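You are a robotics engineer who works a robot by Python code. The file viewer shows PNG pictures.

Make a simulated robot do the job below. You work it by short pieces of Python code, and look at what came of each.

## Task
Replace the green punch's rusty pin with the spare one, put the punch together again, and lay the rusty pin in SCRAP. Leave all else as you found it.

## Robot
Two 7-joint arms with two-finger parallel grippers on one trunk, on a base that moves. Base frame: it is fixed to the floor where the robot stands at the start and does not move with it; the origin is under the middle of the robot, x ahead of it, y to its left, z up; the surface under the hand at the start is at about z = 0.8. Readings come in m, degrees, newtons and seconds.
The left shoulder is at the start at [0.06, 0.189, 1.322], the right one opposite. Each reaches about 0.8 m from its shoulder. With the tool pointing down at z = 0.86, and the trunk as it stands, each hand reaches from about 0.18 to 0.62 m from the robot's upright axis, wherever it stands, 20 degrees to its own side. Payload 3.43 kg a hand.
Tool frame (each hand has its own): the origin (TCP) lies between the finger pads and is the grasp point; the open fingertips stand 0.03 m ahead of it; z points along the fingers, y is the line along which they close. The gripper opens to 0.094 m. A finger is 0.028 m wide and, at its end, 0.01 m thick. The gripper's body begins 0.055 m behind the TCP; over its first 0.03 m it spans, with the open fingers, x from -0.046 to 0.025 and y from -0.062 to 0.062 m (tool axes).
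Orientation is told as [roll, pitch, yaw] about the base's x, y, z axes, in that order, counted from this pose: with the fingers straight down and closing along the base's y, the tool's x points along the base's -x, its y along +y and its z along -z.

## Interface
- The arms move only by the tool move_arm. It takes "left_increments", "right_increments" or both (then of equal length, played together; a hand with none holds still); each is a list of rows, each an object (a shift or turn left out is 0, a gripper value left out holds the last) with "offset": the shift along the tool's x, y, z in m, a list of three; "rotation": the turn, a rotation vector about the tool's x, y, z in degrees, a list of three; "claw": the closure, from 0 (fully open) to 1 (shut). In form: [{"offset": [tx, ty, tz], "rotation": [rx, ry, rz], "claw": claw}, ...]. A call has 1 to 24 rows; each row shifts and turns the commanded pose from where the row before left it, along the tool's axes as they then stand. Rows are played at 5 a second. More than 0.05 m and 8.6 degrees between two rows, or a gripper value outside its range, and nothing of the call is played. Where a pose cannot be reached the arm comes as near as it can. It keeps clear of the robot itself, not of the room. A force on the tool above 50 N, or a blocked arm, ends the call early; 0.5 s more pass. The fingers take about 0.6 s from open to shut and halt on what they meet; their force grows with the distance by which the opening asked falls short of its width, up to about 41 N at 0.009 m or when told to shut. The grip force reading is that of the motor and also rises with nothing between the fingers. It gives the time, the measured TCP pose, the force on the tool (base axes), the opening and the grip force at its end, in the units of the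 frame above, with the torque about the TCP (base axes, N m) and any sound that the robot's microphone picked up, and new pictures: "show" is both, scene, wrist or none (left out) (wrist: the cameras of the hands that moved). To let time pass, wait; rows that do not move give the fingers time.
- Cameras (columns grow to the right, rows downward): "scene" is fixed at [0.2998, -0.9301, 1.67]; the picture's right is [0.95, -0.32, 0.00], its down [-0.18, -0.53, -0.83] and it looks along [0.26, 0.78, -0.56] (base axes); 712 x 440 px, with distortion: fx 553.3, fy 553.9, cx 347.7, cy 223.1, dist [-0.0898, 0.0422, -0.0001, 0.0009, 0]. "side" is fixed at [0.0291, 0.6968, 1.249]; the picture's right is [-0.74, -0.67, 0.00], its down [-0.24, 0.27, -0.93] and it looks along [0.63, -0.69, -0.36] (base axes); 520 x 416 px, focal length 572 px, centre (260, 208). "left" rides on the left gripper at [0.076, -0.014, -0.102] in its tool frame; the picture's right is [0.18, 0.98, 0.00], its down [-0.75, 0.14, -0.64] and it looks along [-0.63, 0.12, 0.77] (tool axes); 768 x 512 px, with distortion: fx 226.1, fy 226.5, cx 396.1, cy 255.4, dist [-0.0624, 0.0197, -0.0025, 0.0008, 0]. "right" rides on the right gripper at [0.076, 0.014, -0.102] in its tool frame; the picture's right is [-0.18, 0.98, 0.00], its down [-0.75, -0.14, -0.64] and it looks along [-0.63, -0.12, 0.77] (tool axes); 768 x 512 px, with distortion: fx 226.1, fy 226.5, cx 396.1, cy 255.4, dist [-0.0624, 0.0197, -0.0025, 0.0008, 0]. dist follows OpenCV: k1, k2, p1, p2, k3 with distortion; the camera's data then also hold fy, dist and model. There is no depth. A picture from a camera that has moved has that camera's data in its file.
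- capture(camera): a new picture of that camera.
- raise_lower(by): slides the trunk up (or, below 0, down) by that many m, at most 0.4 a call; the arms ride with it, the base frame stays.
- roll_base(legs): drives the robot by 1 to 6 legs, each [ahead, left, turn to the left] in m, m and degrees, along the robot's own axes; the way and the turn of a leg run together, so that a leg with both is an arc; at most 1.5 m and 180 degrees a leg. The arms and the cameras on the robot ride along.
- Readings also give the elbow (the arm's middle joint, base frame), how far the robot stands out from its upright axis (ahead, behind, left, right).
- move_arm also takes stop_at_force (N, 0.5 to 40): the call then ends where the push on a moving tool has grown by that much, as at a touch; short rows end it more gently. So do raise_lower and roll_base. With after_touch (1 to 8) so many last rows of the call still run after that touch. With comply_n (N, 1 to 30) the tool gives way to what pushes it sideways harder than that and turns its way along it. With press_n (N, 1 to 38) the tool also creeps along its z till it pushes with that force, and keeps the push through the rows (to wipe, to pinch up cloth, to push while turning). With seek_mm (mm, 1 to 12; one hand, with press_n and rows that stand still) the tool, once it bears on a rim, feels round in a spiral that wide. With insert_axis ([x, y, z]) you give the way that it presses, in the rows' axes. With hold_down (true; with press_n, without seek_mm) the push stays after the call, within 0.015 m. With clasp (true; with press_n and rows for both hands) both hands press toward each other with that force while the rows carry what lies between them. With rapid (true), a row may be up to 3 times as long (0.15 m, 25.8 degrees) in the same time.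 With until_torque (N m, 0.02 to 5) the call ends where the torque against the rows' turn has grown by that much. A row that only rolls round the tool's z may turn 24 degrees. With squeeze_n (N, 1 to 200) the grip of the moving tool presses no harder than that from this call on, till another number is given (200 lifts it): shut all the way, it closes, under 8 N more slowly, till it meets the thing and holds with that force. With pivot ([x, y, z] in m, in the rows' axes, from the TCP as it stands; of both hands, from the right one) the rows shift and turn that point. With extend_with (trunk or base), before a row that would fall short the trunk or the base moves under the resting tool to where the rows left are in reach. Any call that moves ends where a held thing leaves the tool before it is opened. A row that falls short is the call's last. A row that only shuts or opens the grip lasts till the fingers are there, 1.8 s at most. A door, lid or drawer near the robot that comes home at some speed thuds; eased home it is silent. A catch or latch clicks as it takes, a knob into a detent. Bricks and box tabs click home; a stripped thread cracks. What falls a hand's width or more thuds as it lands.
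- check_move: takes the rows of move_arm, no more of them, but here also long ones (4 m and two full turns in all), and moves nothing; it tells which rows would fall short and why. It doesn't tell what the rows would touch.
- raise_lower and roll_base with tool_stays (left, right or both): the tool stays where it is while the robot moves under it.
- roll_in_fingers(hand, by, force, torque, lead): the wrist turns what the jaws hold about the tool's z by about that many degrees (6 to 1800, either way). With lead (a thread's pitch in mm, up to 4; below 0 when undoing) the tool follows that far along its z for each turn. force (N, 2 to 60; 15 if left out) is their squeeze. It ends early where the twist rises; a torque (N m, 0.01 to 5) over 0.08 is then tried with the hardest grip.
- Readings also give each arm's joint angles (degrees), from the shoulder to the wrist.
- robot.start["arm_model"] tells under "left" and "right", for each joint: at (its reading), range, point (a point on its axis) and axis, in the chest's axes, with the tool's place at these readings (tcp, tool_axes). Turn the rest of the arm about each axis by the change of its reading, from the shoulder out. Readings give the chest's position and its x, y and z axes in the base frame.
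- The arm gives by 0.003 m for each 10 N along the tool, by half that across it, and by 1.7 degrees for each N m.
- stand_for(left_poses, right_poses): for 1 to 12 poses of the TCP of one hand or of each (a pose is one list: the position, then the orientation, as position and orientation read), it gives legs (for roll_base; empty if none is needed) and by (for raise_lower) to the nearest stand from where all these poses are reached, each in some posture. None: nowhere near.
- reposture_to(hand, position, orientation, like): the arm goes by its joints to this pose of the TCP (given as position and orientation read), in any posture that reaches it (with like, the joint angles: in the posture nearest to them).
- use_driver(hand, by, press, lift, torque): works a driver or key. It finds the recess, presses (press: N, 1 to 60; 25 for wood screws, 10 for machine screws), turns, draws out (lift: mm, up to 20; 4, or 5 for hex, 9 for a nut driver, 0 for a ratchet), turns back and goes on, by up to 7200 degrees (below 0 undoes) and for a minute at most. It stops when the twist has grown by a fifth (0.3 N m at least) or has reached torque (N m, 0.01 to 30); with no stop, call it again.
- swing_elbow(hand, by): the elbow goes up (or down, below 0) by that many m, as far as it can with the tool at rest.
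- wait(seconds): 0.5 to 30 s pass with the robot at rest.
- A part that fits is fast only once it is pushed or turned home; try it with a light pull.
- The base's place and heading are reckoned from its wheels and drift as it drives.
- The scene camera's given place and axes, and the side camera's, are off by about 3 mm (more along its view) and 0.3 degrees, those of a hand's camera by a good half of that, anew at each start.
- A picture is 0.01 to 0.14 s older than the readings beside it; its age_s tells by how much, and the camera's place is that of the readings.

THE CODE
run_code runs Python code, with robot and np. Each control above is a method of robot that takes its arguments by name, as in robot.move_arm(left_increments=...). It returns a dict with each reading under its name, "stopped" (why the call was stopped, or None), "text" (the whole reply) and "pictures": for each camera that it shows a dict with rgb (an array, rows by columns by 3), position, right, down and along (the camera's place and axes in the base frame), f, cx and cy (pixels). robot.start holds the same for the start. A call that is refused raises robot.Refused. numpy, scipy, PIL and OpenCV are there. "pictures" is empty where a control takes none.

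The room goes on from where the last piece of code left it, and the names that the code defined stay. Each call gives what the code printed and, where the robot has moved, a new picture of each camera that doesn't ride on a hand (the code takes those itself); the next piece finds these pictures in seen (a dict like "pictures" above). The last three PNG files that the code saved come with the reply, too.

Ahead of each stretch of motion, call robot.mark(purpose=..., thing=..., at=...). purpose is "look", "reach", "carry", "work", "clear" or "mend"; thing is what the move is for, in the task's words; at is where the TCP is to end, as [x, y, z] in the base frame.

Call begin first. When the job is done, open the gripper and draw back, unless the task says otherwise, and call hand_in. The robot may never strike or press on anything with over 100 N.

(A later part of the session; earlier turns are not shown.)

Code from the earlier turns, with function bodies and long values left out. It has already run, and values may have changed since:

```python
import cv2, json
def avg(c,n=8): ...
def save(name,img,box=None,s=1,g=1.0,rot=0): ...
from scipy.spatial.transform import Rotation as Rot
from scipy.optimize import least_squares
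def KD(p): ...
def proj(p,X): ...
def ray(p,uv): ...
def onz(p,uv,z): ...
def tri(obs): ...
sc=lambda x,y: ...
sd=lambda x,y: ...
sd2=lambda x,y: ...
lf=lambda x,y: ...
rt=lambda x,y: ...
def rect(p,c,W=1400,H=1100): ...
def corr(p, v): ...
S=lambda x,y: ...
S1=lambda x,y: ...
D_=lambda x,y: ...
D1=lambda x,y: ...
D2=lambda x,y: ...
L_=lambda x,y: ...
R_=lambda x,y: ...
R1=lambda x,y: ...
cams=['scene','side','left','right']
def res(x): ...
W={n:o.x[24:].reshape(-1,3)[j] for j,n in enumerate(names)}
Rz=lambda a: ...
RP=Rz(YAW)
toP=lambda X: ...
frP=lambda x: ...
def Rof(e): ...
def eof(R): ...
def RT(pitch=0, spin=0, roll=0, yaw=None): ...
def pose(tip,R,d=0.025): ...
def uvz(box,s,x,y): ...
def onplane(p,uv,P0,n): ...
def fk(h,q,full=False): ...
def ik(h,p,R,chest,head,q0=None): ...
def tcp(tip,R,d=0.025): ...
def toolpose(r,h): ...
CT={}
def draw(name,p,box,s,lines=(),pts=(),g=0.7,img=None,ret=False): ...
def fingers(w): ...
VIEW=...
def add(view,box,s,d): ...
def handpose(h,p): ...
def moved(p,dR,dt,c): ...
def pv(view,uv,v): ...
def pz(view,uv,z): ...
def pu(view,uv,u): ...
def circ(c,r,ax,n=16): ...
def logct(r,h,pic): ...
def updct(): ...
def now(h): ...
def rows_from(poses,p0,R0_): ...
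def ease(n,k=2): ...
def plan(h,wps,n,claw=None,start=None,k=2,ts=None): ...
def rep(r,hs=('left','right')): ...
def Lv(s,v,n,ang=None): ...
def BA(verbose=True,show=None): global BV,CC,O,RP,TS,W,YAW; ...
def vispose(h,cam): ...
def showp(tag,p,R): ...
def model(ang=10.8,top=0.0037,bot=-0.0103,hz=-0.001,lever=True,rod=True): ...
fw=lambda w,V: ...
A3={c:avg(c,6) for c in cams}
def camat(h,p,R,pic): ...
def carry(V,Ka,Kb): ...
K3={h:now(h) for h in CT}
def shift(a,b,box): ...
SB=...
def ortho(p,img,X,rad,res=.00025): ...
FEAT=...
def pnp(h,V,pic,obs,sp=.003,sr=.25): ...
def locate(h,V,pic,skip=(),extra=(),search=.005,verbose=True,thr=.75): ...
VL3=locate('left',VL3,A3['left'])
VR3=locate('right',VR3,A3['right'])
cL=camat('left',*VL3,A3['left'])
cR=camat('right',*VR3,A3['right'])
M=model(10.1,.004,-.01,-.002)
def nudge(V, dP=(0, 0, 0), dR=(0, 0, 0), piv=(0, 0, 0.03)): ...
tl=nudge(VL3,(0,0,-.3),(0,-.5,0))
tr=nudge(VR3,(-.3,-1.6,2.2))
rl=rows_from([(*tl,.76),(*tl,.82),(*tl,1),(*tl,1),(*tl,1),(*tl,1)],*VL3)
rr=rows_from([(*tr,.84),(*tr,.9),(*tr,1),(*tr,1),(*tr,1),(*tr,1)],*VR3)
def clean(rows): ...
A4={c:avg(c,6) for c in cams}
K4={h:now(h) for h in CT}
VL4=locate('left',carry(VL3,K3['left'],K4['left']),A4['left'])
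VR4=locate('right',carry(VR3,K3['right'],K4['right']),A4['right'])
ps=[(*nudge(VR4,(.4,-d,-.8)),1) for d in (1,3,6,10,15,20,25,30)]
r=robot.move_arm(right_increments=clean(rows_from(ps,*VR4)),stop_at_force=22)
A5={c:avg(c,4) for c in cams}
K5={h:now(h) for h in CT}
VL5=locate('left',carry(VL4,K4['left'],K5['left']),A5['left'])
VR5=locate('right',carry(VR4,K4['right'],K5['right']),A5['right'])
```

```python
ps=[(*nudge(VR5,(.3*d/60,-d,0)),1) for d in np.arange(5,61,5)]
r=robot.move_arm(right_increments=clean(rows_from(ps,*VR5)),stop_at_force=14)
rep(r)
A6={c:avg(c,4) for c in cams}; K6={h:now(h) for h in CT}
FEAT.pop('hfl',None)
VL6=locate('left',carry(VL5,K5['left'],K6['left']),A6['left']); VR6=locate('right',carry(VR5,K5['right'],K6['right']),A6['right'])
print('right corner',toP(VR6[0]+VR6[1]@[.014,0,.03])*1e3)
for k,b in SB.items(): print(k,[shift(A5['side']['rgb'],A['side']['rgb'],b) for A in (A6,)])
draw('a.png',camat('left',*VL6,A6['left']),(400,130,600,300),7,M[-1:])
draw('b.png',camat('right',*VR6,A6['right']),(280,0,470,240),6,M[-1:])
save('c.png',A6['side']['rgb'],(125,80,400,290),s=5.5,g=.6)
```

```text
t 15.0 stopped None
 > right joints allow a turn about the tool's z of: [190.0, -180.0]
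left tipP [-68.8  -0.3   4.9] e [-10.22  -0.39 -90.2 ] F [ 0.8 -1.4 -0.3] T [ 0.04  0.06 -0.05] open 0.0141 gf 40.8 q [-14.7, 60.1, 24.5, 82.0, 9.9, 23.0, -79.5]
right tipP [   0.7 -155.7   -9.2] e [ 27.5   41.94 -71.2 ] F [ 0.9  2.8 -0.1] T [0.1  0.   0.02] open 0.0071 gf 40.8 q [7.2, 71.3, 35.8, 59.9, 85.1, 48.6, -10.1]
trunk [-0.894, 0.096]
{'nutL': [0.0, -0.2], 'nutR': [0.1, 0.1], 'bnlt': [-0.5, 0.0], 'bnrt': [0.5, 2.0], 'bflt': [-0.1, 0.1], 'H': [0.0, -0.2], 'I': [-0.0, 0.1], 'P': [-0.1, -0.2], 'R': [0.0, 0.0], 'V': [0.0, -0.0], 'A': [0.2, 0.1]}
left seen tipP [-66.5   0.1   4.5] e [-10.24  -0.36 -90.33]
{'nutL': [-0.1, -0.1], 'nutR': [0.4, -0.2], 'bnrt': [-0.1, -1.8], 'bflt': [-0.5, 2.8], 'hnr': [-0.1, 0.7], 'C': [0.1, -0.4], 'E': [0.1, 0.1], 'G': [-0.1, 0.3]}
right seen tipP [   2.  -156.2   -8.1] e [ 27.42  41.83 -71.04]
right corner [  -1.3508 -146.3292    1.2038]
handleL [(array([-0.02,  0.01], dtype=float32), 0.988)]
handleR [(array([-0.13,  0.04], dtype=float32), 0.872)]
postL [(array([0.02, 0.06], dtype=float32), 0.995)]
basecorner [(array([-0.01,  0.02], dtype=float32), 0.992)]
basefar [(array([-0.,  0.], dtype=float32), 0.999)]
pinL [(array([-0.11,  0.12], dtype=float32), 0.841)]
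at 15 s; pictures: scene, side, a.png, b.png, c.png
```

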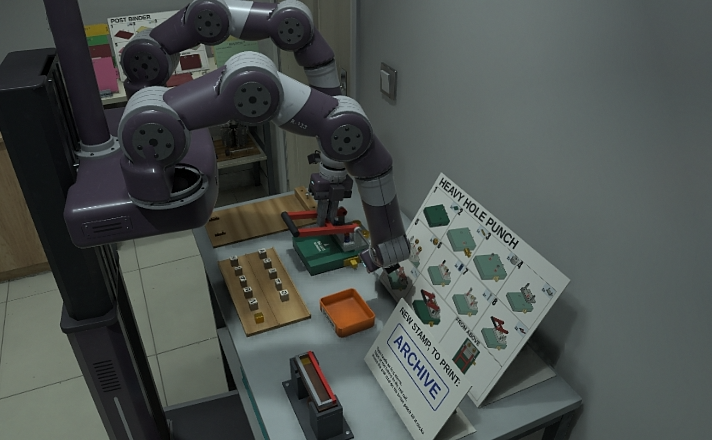

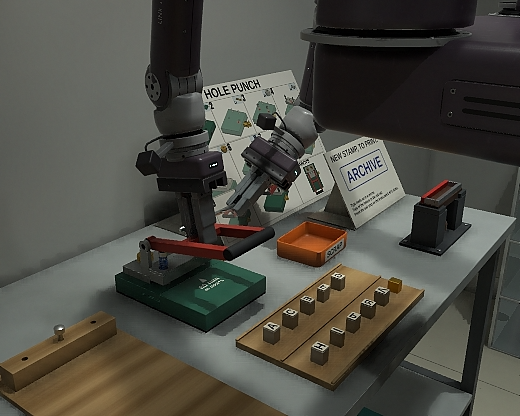

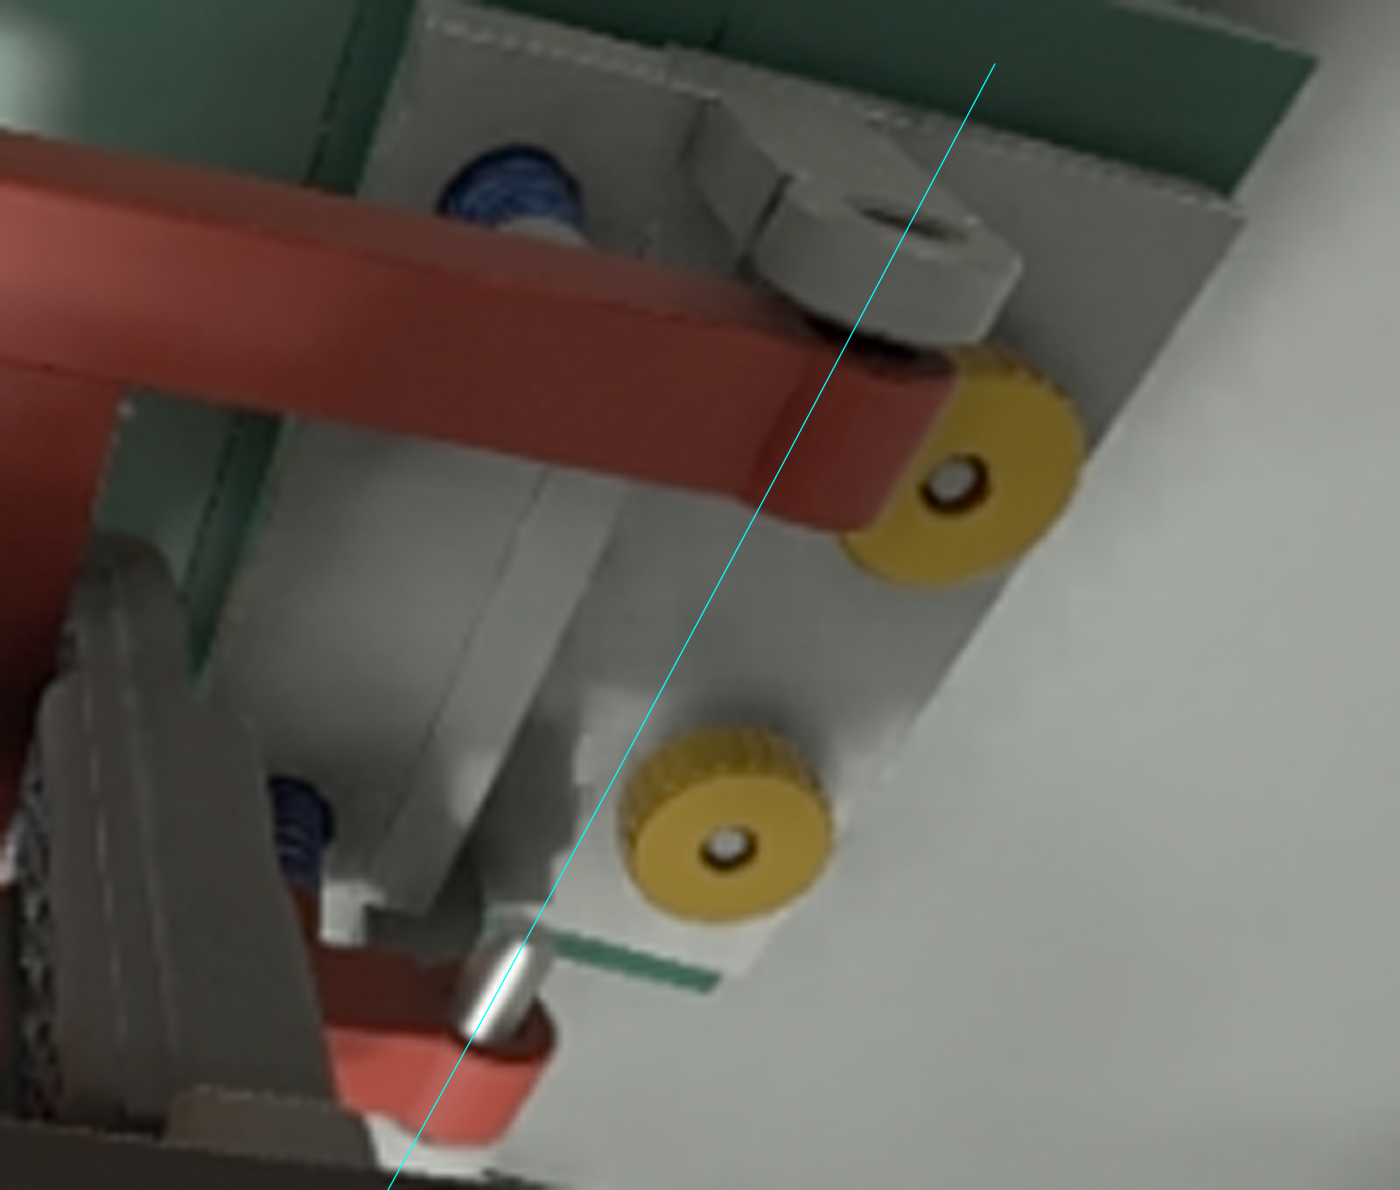

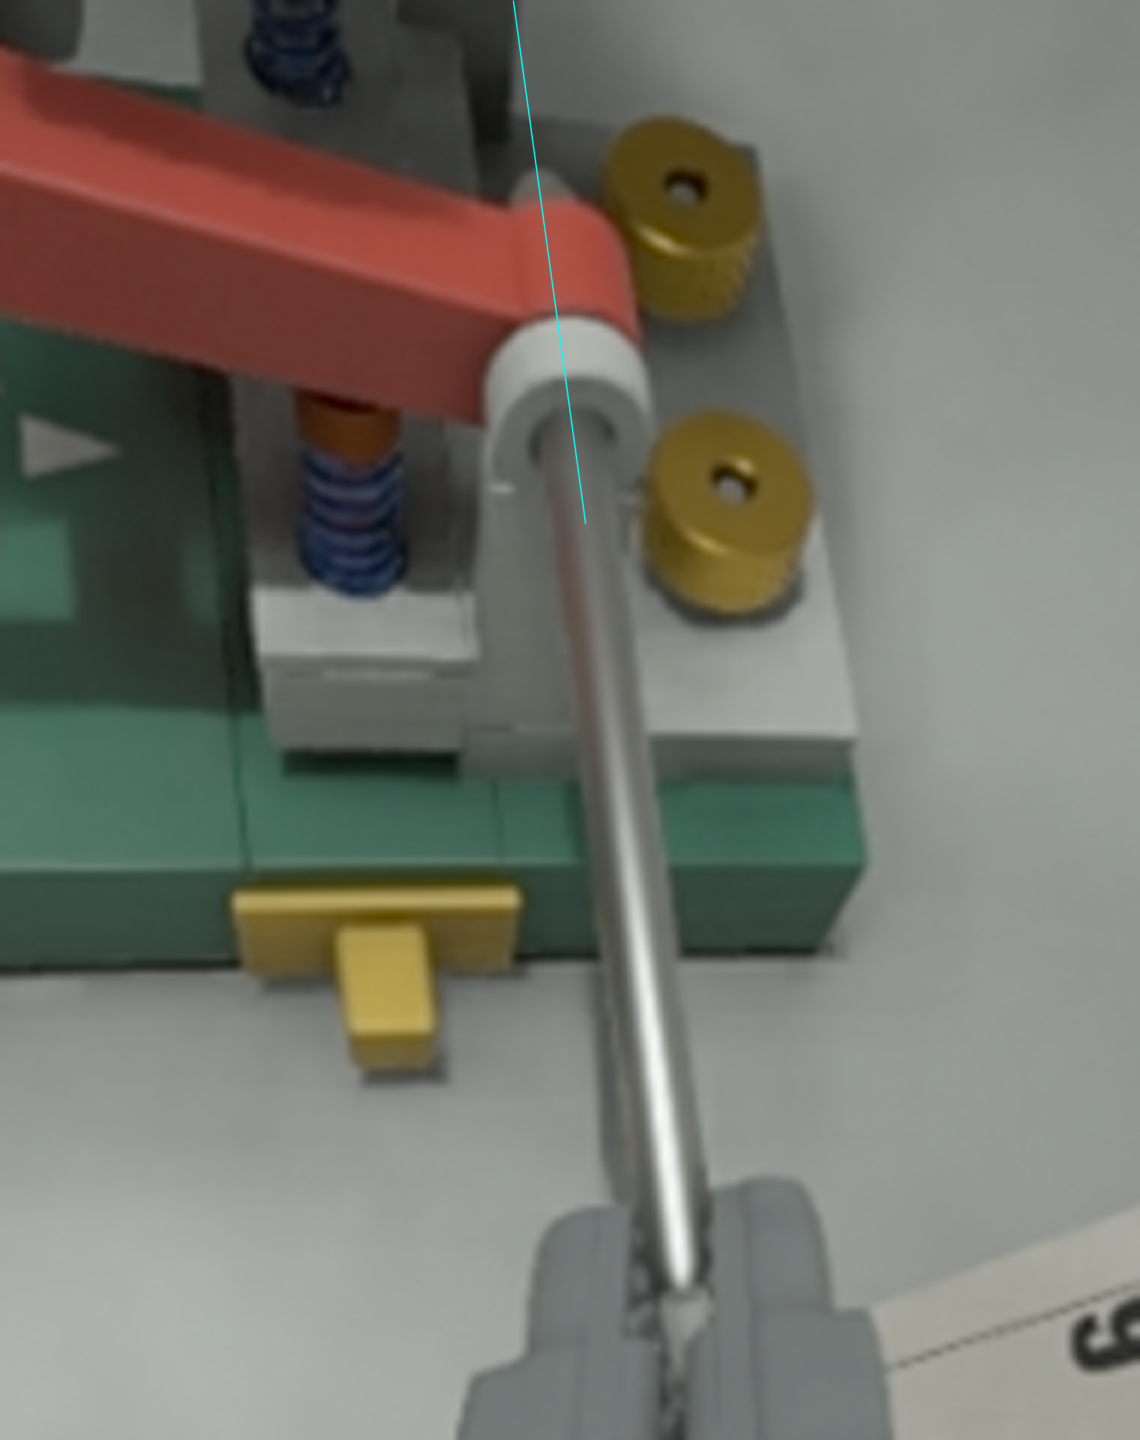

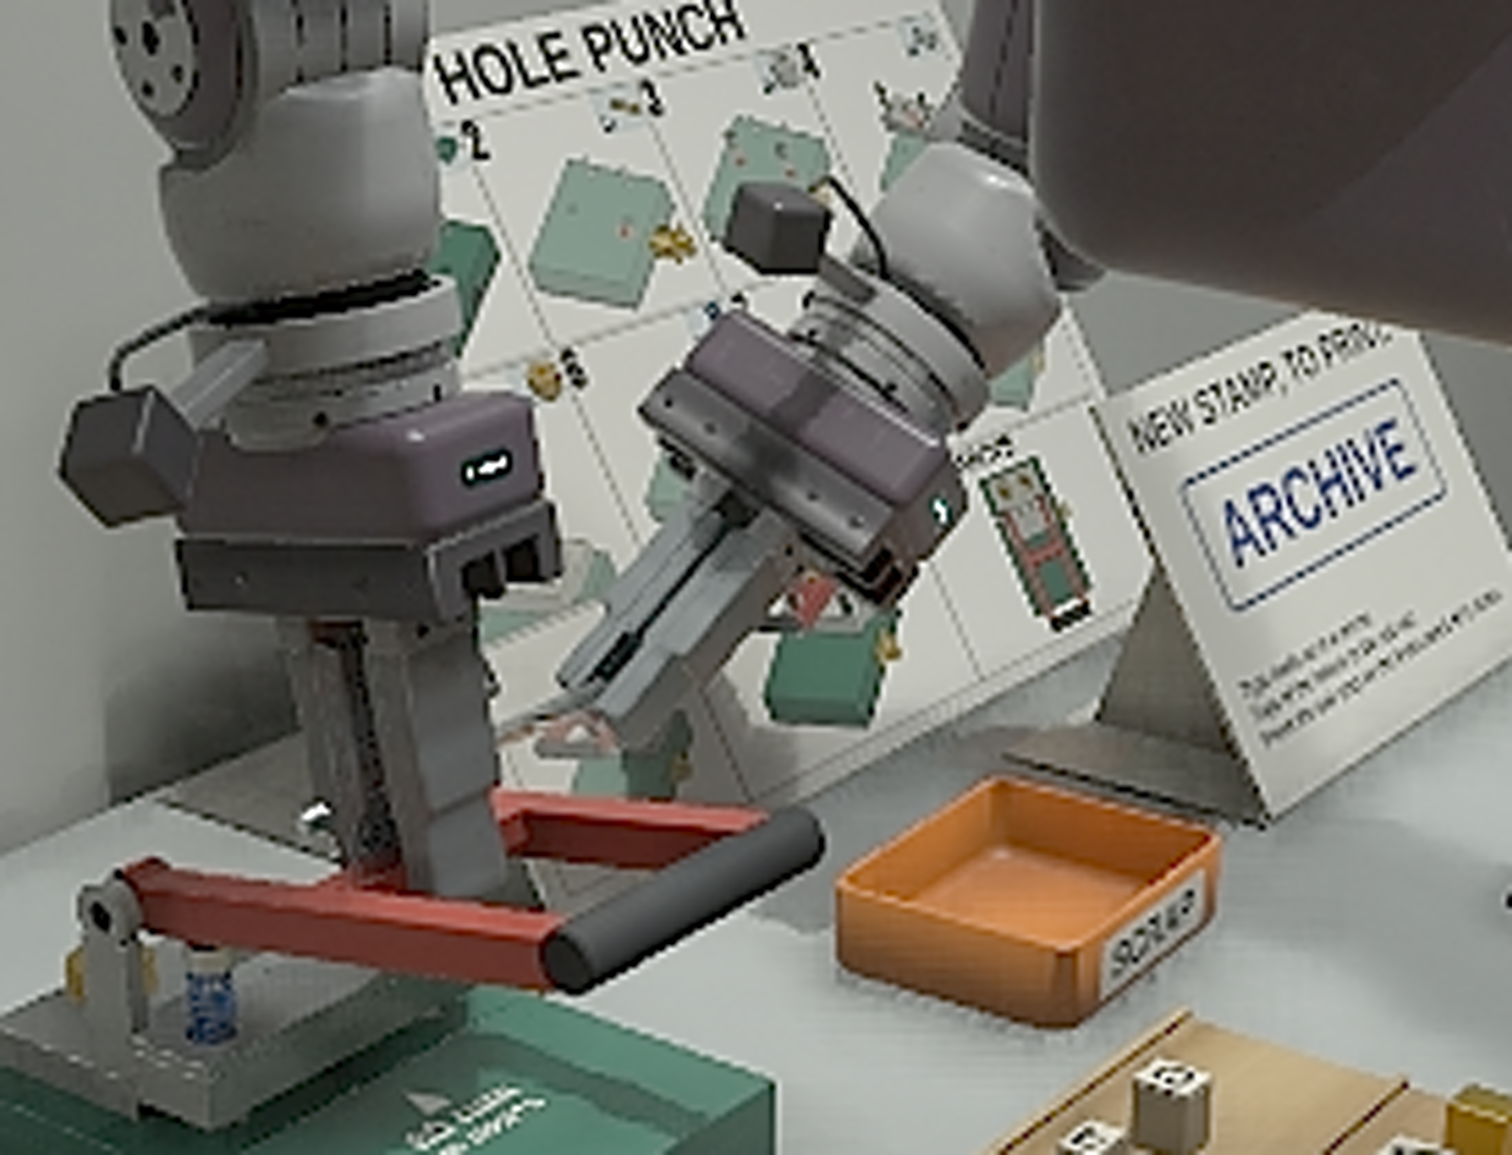

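```python
ps=[(*nudge(VR6,(.7*d/46,-d,-.5*d/46)),1) for d in [5,10,15,20,25,30,35,40,44,46]]
r=robot.move_arm(right_increments=clean(rows_from(ps,*VR6)),stop_at_force=12)
rep(r)
A7={c:avg(c,6) for c in cams}; K7={h:now(h) for h in CT}
VL7=locate('left',carry(VL6,K6['left'],K7['left']),A7['left']); VR7=locate('right',carry(VR6,K6['right'],K7['right']),A7['right'])
print('right corner',toP(VR7[0]+VR7[1]@[.014,0,.03])*1e3)
for k,b in SB.items(): print(k,[shift(A6['side']['rgb'],A['side']['rgb'],b) for A in (A7,)])
AX=[np.array([frP([0,v,0]) for v in (-.2,-.15,-.1,-.056,0,.056)])]
draw('a.png',camat('left',*VL7,A7['left']),(400,130,600,300),7,AX)
draw('b.png',camat('right',*VR7,A7['right']),(280,0,470,240),6,AX)
save('c.png',A7['scene']['rgb'],(270,170,470,350),s=7,g=.6)
```

```text
t 17.5 stopped None
 > right joints allow a turn about the tool's z of: [180.0, -180.0]
left tipP [-69.3  -0.6   4.8] e [-10.02  -0.35 -90.25] F [ 0.  -0.6  0.3] T [-0.01 -0.07  0.  ] open 0.0141 gf 40.6 q [-14.7, 60.0, 24.6, 82.1, 10.0, 22.8, -79.6]
right tipP [   1.3 -201.7  -10.2] e [ 27.34  41.7  -71.39] F [ 0.3 -0.4  0.5] T [-0.02 -0.01  0.01] open 0.0071 gf 41.2 q [13.4, 73.5, 32.9, 58.3, 77.3, 50.1, -7.5]
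trunk [-0.894, 0.096]
{'nutL': [-0.1, -0.1], 'nutR': [0.0, -0.1], 'bnlt': [-0.2, -0.0], 'bnrt': [0.6, 1.9], 'bflt': [0.1, 0.0], 'H': [0.1, 0.1], 'I': [-0.1, -0.1], 'P': [-0.1, -0.1], 'R': [-0.1, -0.0], 'V': [0.0, 0.1], 'A': [0.1, 0.0]}
left seen tipP [-66.8  -0.1   4.5] e [-10.09  -0.37 -90.23]
{'nutR': [0.0, -0.2], 'hnr': [-0.0, 1.9], 'E': [0.0, -0.0], 'G': [0.0, 0.0]}
right seen tipP [   2.9 -201.7   -8.6] e [ 27.45  41.64 -71.03]
right corner [  -0.4775 -191.8419    0.7228]
handleL [(array([0.27, 0.1 ], dtype=float32), 0.985)]
handleR [(array([ 0.67, -0.5 ], dtype=float32), 0.78)]
postL [(array([ 0.01, -0.05], dtype=float32), 0.996)]
basecorner [(array([ 0.02, -0.01], dtype=float32), 0.995)]
basefar [(array([-0.01,  0.01], dtype=float32), 1.0)]
pinL [(array([-0.14,  0.1 ], dtype=float32), 0.944)]
at 18 s; pictures: scene, side, a.png, b.png, c.png
```

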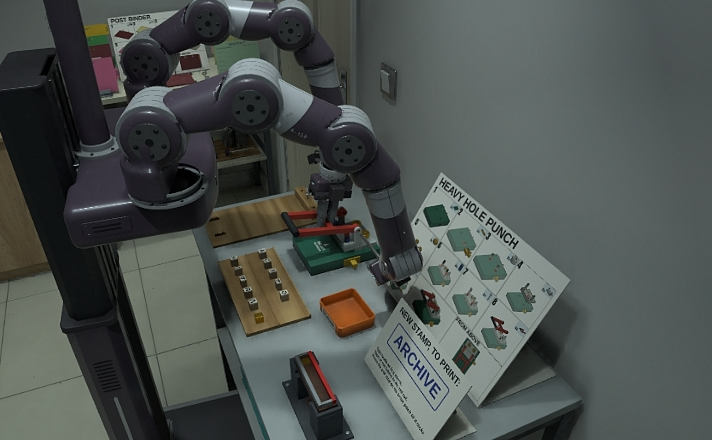

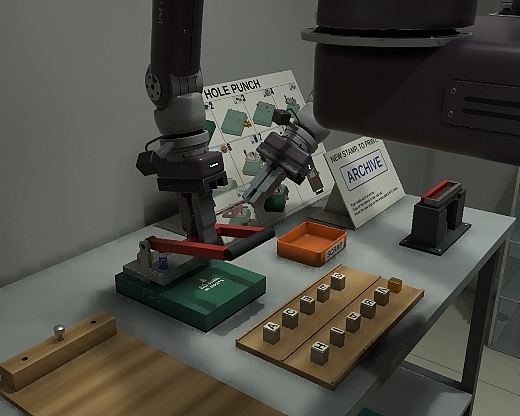

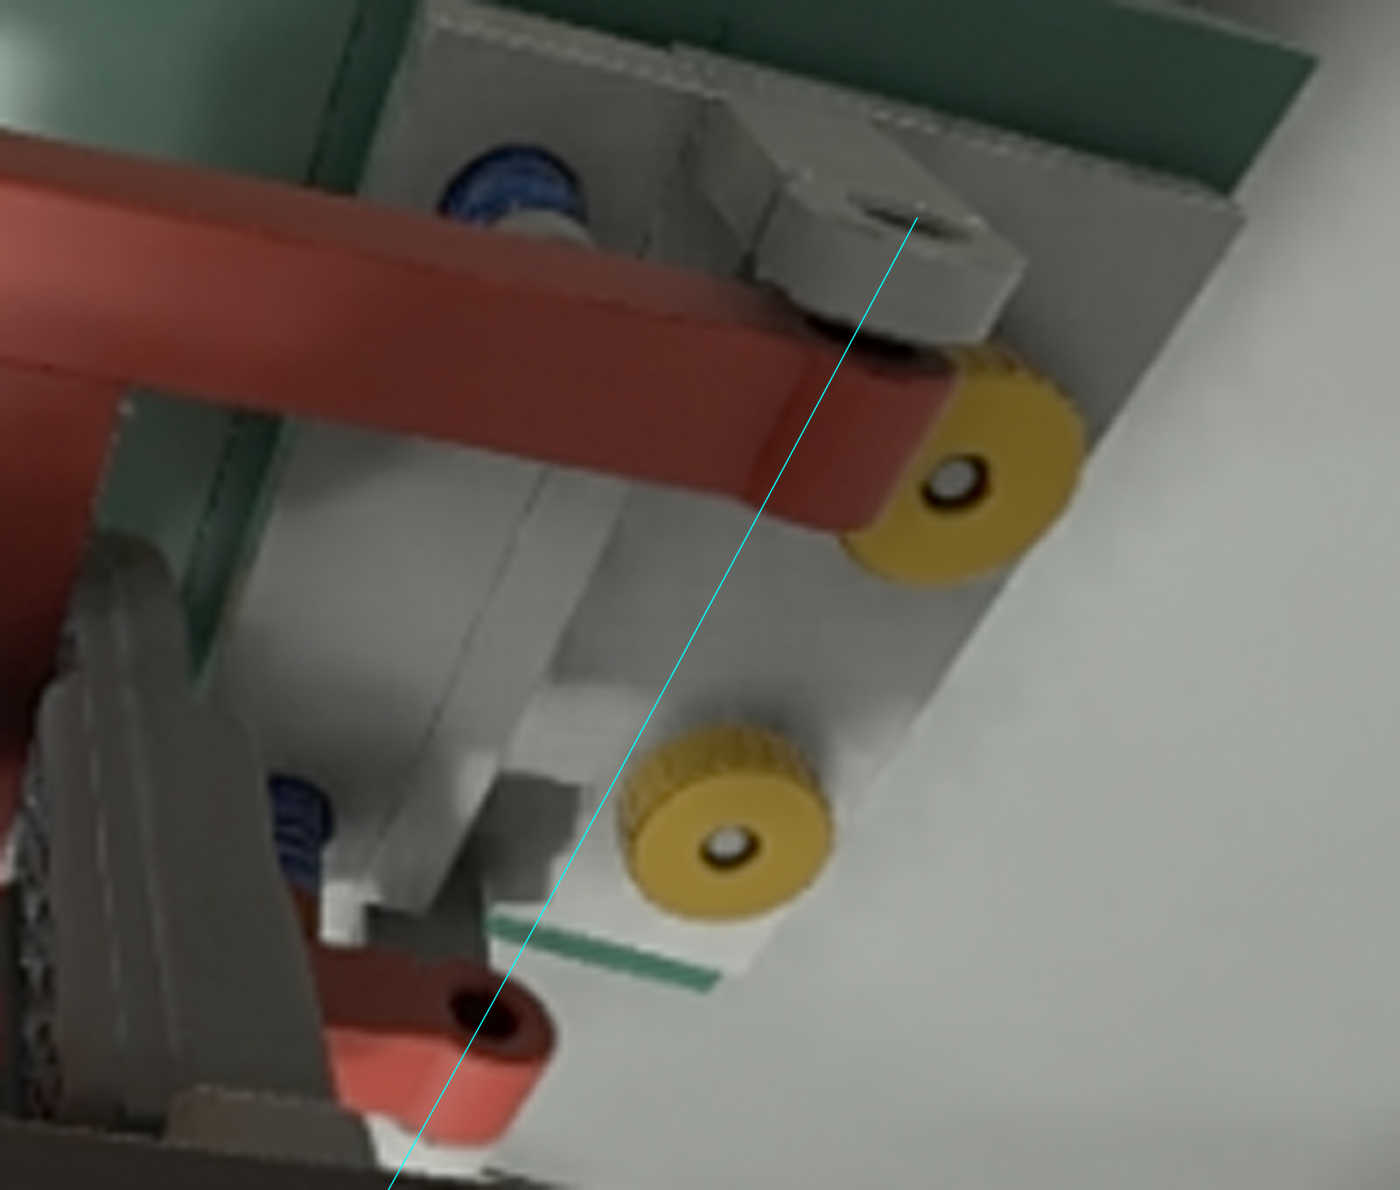

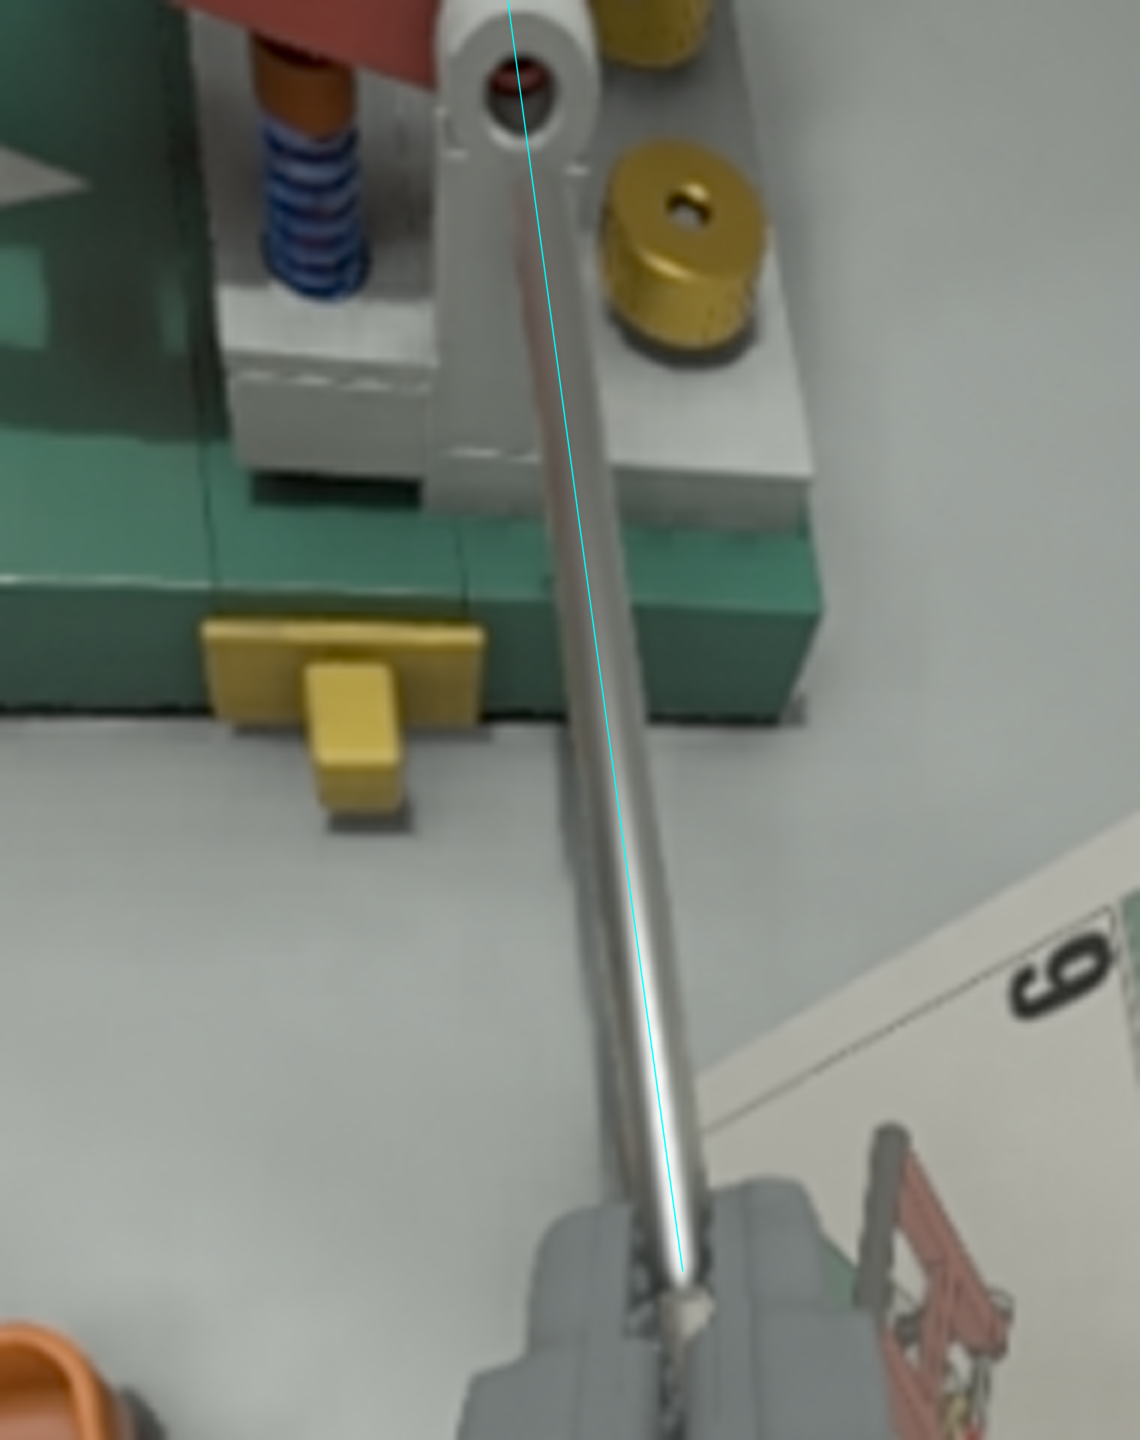

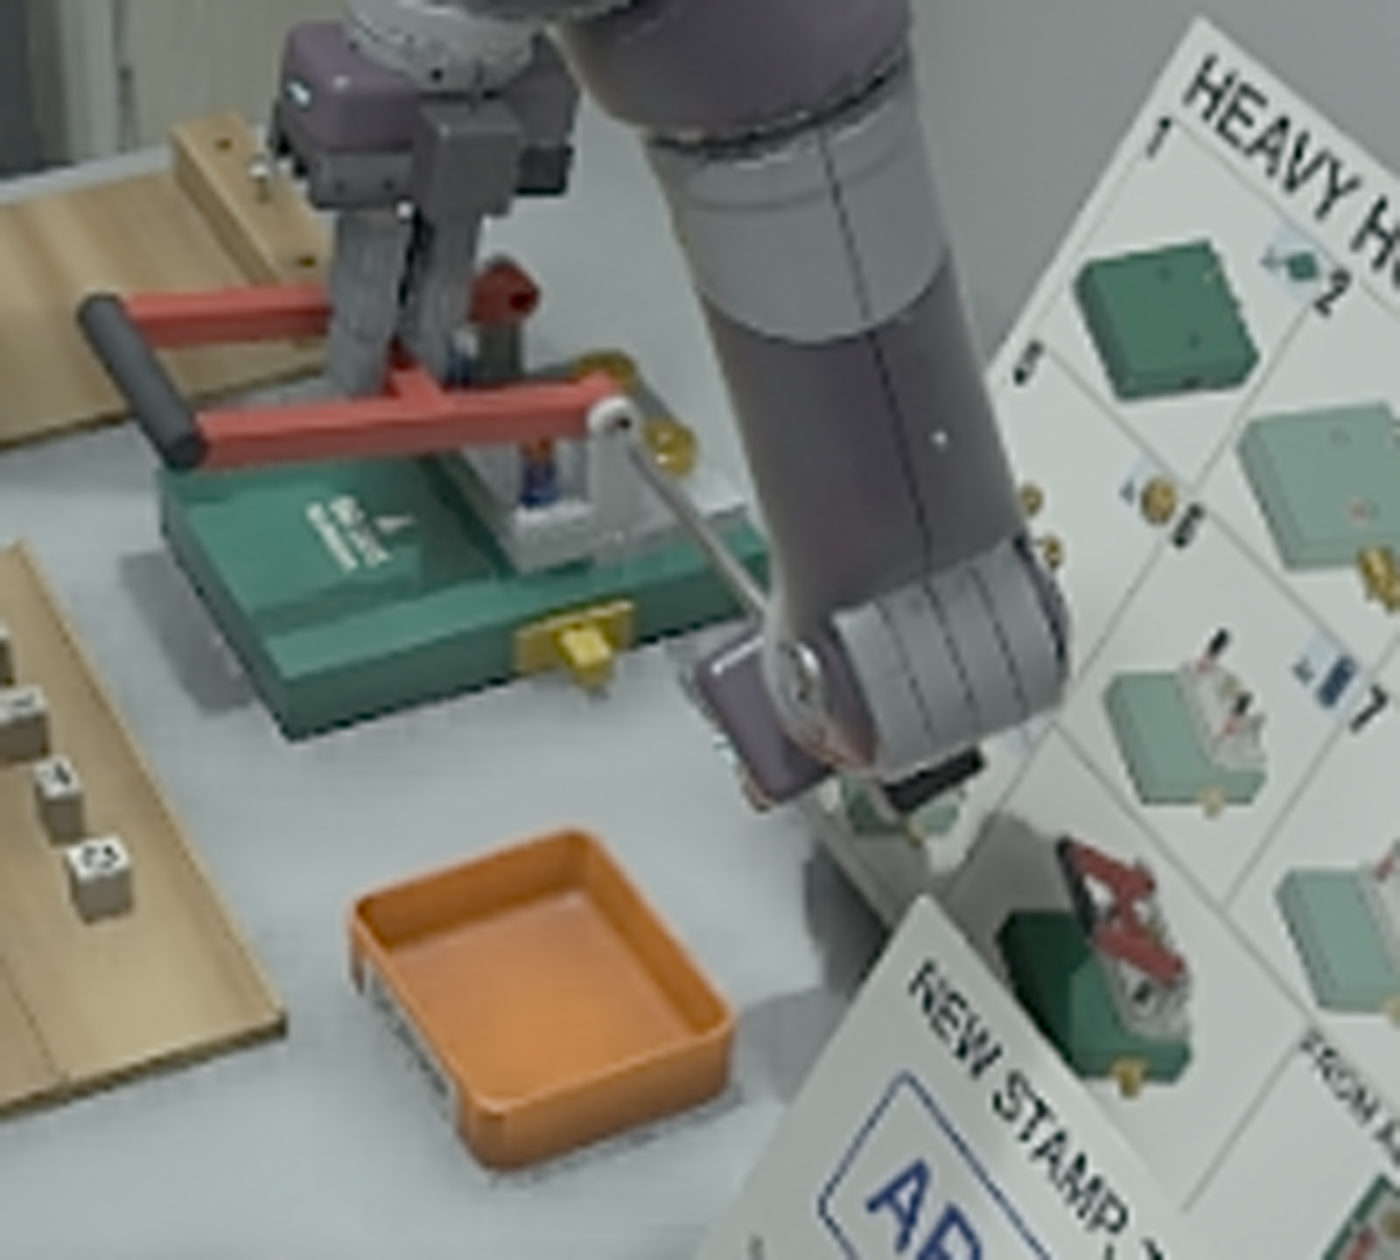

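```python
VLhome=VL7; KLhome=K7['left']
Rb=RT(0.5,-90); pb=frP([-.155,.215,-.0845+.004])-Rb[:,2]*.03
robot.mark(purpose="carry",thing="green punch's lever",at=pb.tolist())
ps=[(*nudge(VL7,(0,.4,d)),1) for d in [2,6,11,16,21,26]]
r=robot.move_arm(left_increments=clean(rows_from(ps,*VL7)),stop_at_force=12)
rep(r)
A8={c:avg(c,6) for c in cams}; K8={h:now(h) for h in CT}
VL8=locate('left',carry(VL7,K7['left'],K8['left']),A8['left'])
for k,b in SB.items(): print(k,[shift(A7['side']['rgb'],A['side']['rgb'],b) for A in (A8,)])
save('a.png',A8['left']['rgb'],(340,80,600,280),s=6,g=.7)
save('b.png',A8['right']['rgb'],(270,0,440,110),s=8,g=.7)
save('c.png',A8['side']['rgb'],(125,190,285,295),s=9,g=.6)
```

```text
t 19.1 stopped None
 > left joints allow a turn about the tool's z of: [90.0, -250.0]
left tipP [-69.5   0.3  31.1] e [-10.12  -0.43 -90.15] F [ 0.3 -0.3 -1.4] T [-0.   -0.01 -0.01] open 0.0141 gf 40.7 q [-14.6, 55.2, 24.7, 85.6, 9.5, 24.1, -79.1]
right tipP [   1.4 -201.7  -10.2] e [ 27.35  41.7  -71.39] F [0.4 0.3 0.4] T [-0.08 -0.01  0.01] open 0.0071 gf 41.0 q [13.4, 73.5, 32.9, 58.3, 77.3, 50.1, -7.4]
trunk [-0.894, 0.096]
{'nutR': [0.0, -0.0], 'bnlt': [-0.1, 0.2], 'bnrt': [0.5, 1.8], 'bflt': [-0.0, -0.0], 'H': [-0.1, -0.0], 'I': [0.2, 0.0], 'P': [-0.0, -0.0], 'R': [0.0, 0.0], 'V': [-0.0, -0.1], 'A': [-0.1, 0.1], 'E': [-0.1, -0.6]}
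left seen tipP [-67.2   0.7  31. ] e [-10.19  -0.37 -90.26]
handleL [None]
handleR [(array([-3.01, -0.71], dtype=float32), 0.756)]
postL [(array([-0.84,  0.52], dtype=float32), 0.608)]
basecorner [(array([-0.01,  0.08], dtype=float32), 0.977)]
basefar [(array([ 0.01, -0.02], dtype=float32), 0.996)]
pinL [(array([ 0.13, -0.07], dtype=float32), 0.646)]
at 19 s; pictures: scene, side, a.png, b.png, c.png
```

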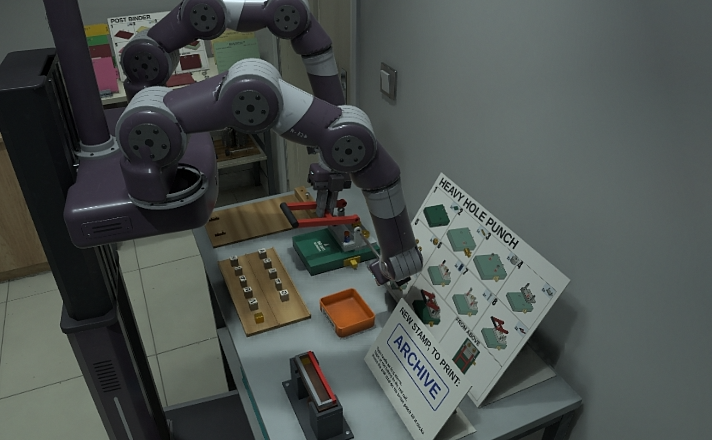

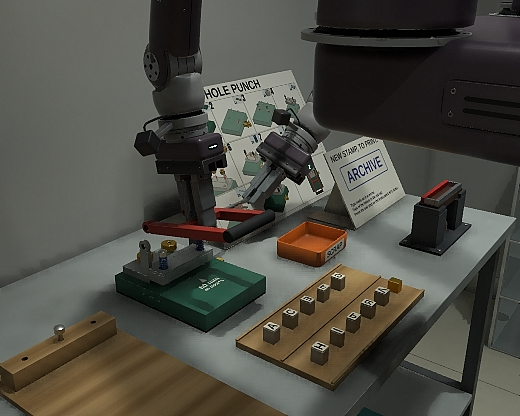

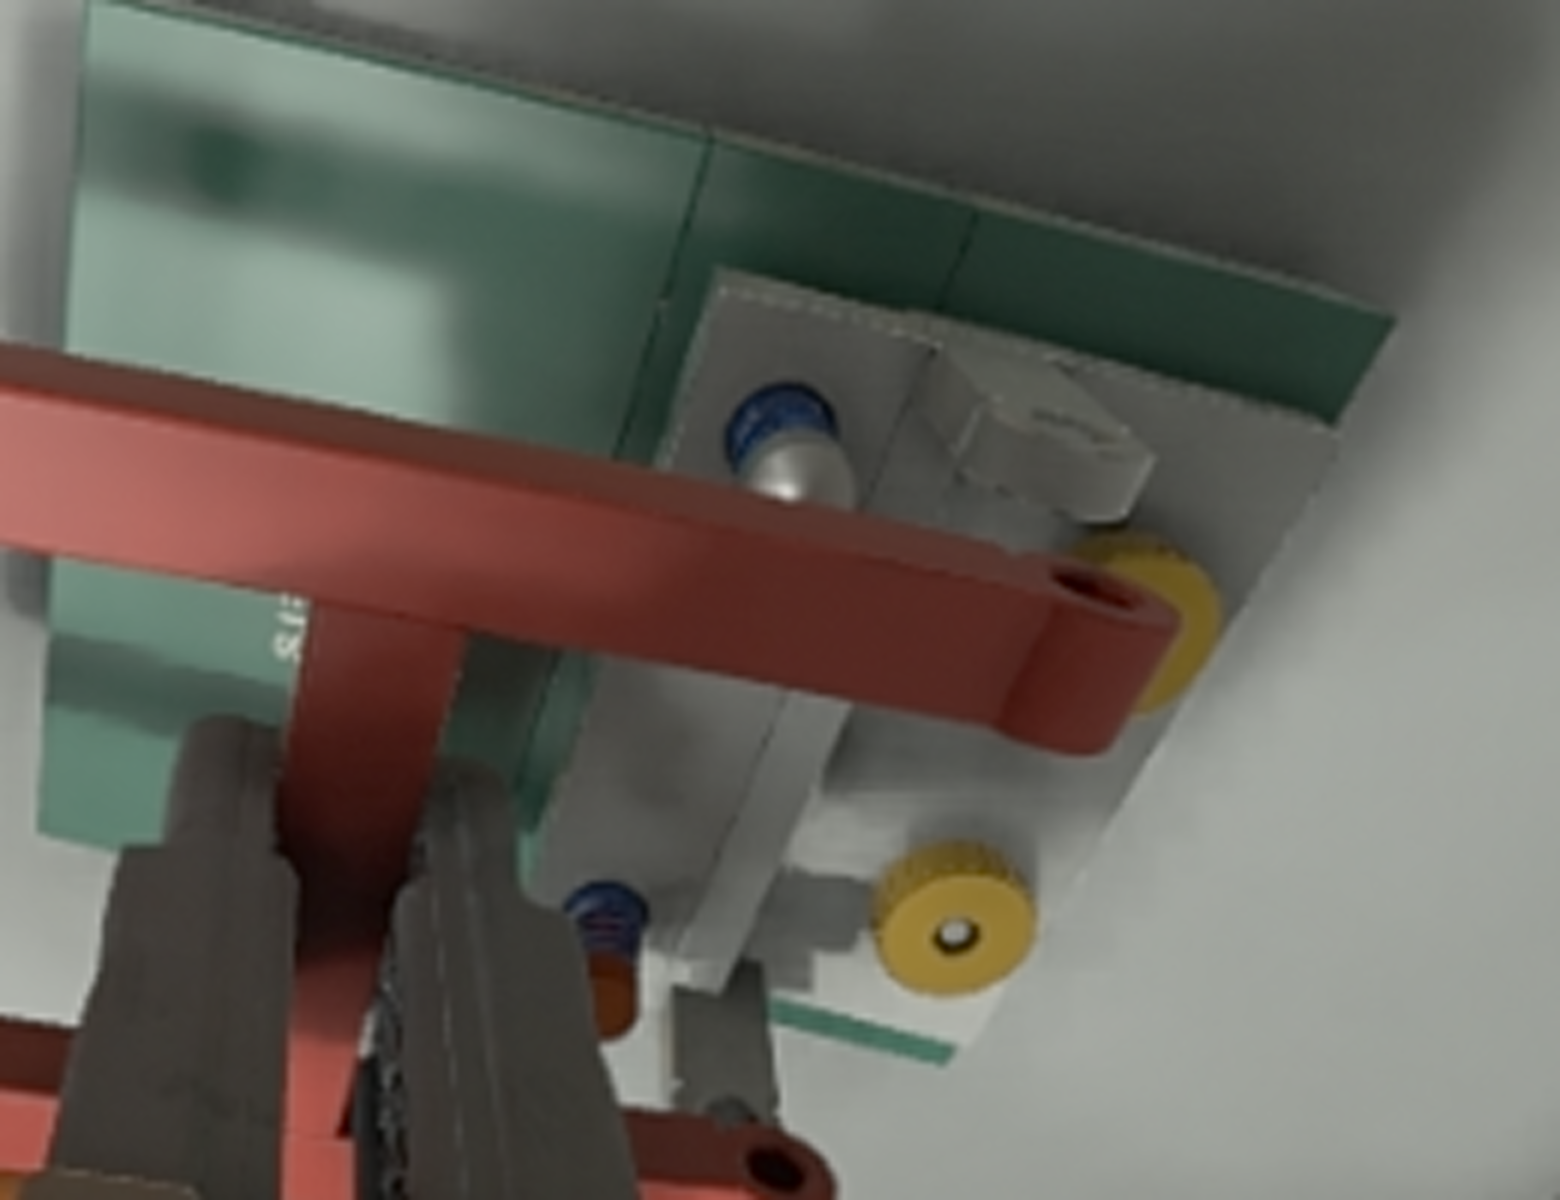

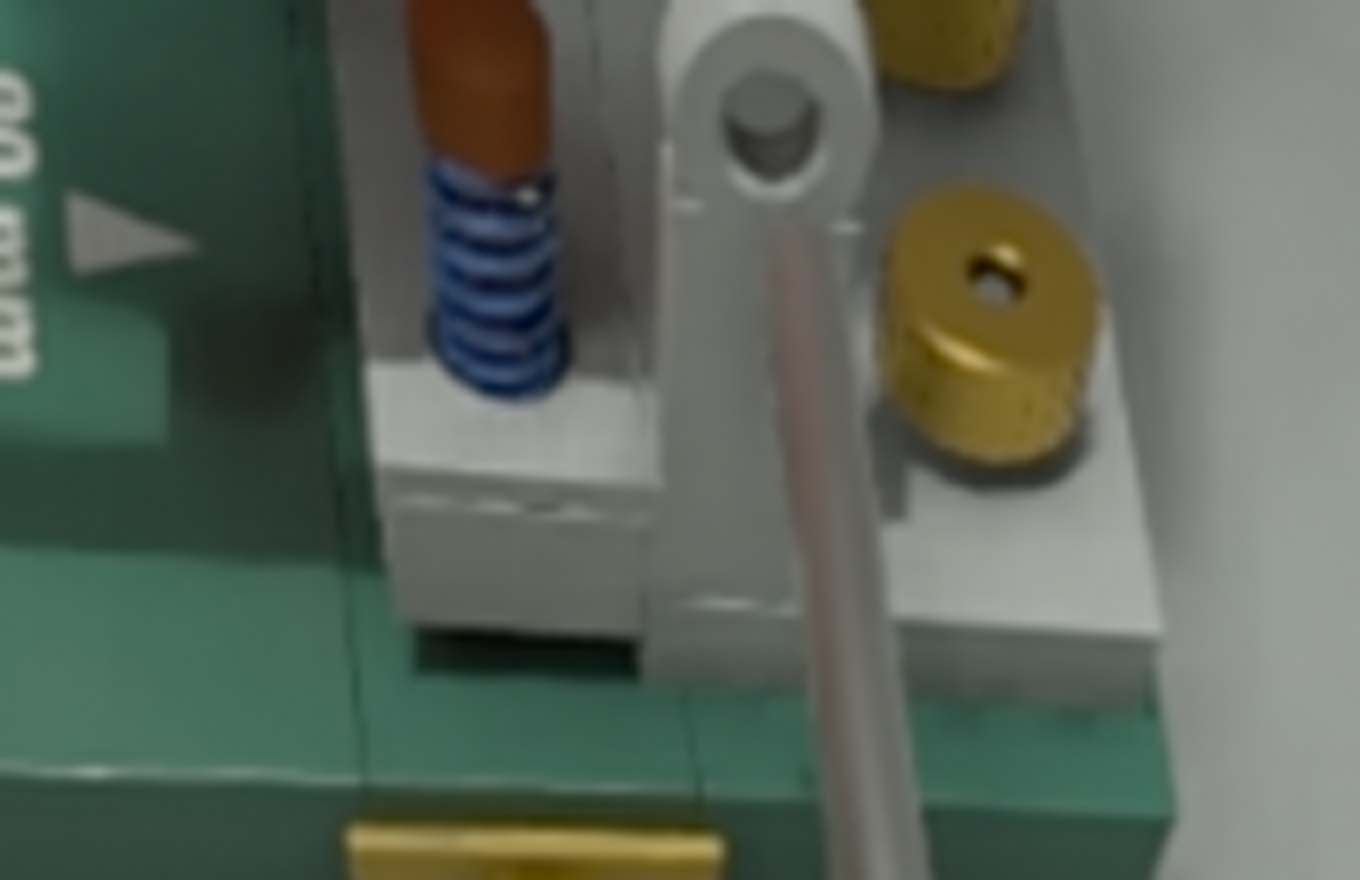

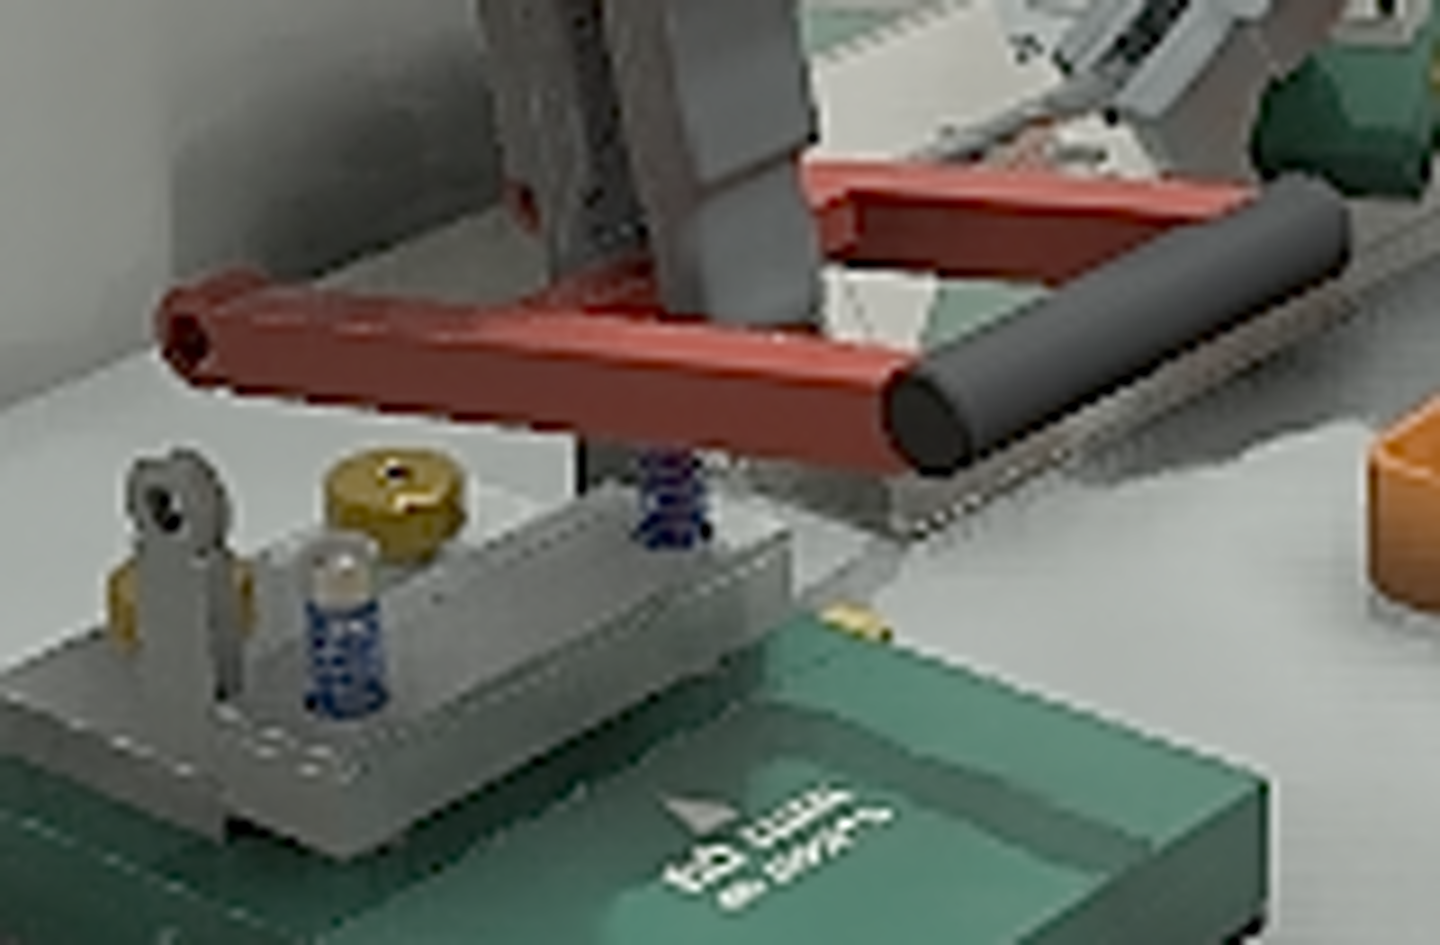

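```python
Rb=RT(-0.2,-90)@Rot.from_euler('y',-.37,degrees=True).as_matrix(); print(eof(RP.T@Rb))
tipT=lambda t,R:(frP(t)-R[:,2]*.03,R)
Rm=RT(-6,-90)
rl=plan('left',[tipT([-.095,.06,.042],RT(-7.5,-90)),tipT([-.143,.18,.0],RT(-2,-90)),tipT([-.155,.215,-.072],Rb)],11,claw=1,start=VL8)
r=robot.move_arm(left_increments=clean(rl))
rep(r)
A9={c:avg(c,5) for c in cams}; K9={h:now(h) for h in CT}
VL9=carry(VL8,K8['left'],K9['left']); showp('read',*VL9)
VL9=locate('left',VL9,A9['left'])
draw('a.png',camat('left',*VL9,A9['left']),(150,0,768,330),2.5,[],[W[n] for n in ('holeL','holeR','spare','rackNRt','rackNLt')])
save('b.png',A9['side']['rgb'],(0,220,260,416),s=6,g=.6)
save('c.png',A9['scene']['rgb'],(200,160,400,290),s=7,g=.6)
```

```text
[ -0.2     -0.37   -89.9987]
left rows 11 max step 0.0345 1.29
t 22.3 stopped None
 > left joints allow a turn about the tool's z of: [60.0, -280.0]
left tipP [-156.4  215.3  -72.3] e [  0.08  -0.56 -89.95] F [ 0.7  0.4 -1.9] T [-0.03 -0.01  0.02] open 0.0141 gf 40.8 q [23.5, 64.1, 38.3, 92.5, -2.0, -14.9, -106.1]
right tipP [   2.5 -199.3  -10.6] e [ 27.47  41.72 -71.27] F [ 0.4 -0.4 -1.1] T [-0.08  0.02  0.03] open 0.0071 gf 40.8 q [13.4, 73.7, 32.8, 58.2, 77.3, 50.2, -7.3]
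trunk [-0.894, 0.096]
read tipP [-153.9  216.   -72.1] e [  0.01  -0.5  -90.05]
{'holeL': [0.0, -0.0], 'holeR': [-0.0, 0.0]}
left seen tipP [-154.7  214.9  -71.3] e [  0.02  -0.51 -90.07]
at 22 s; pictures: scene, side, a.png, b.png, c.png
```

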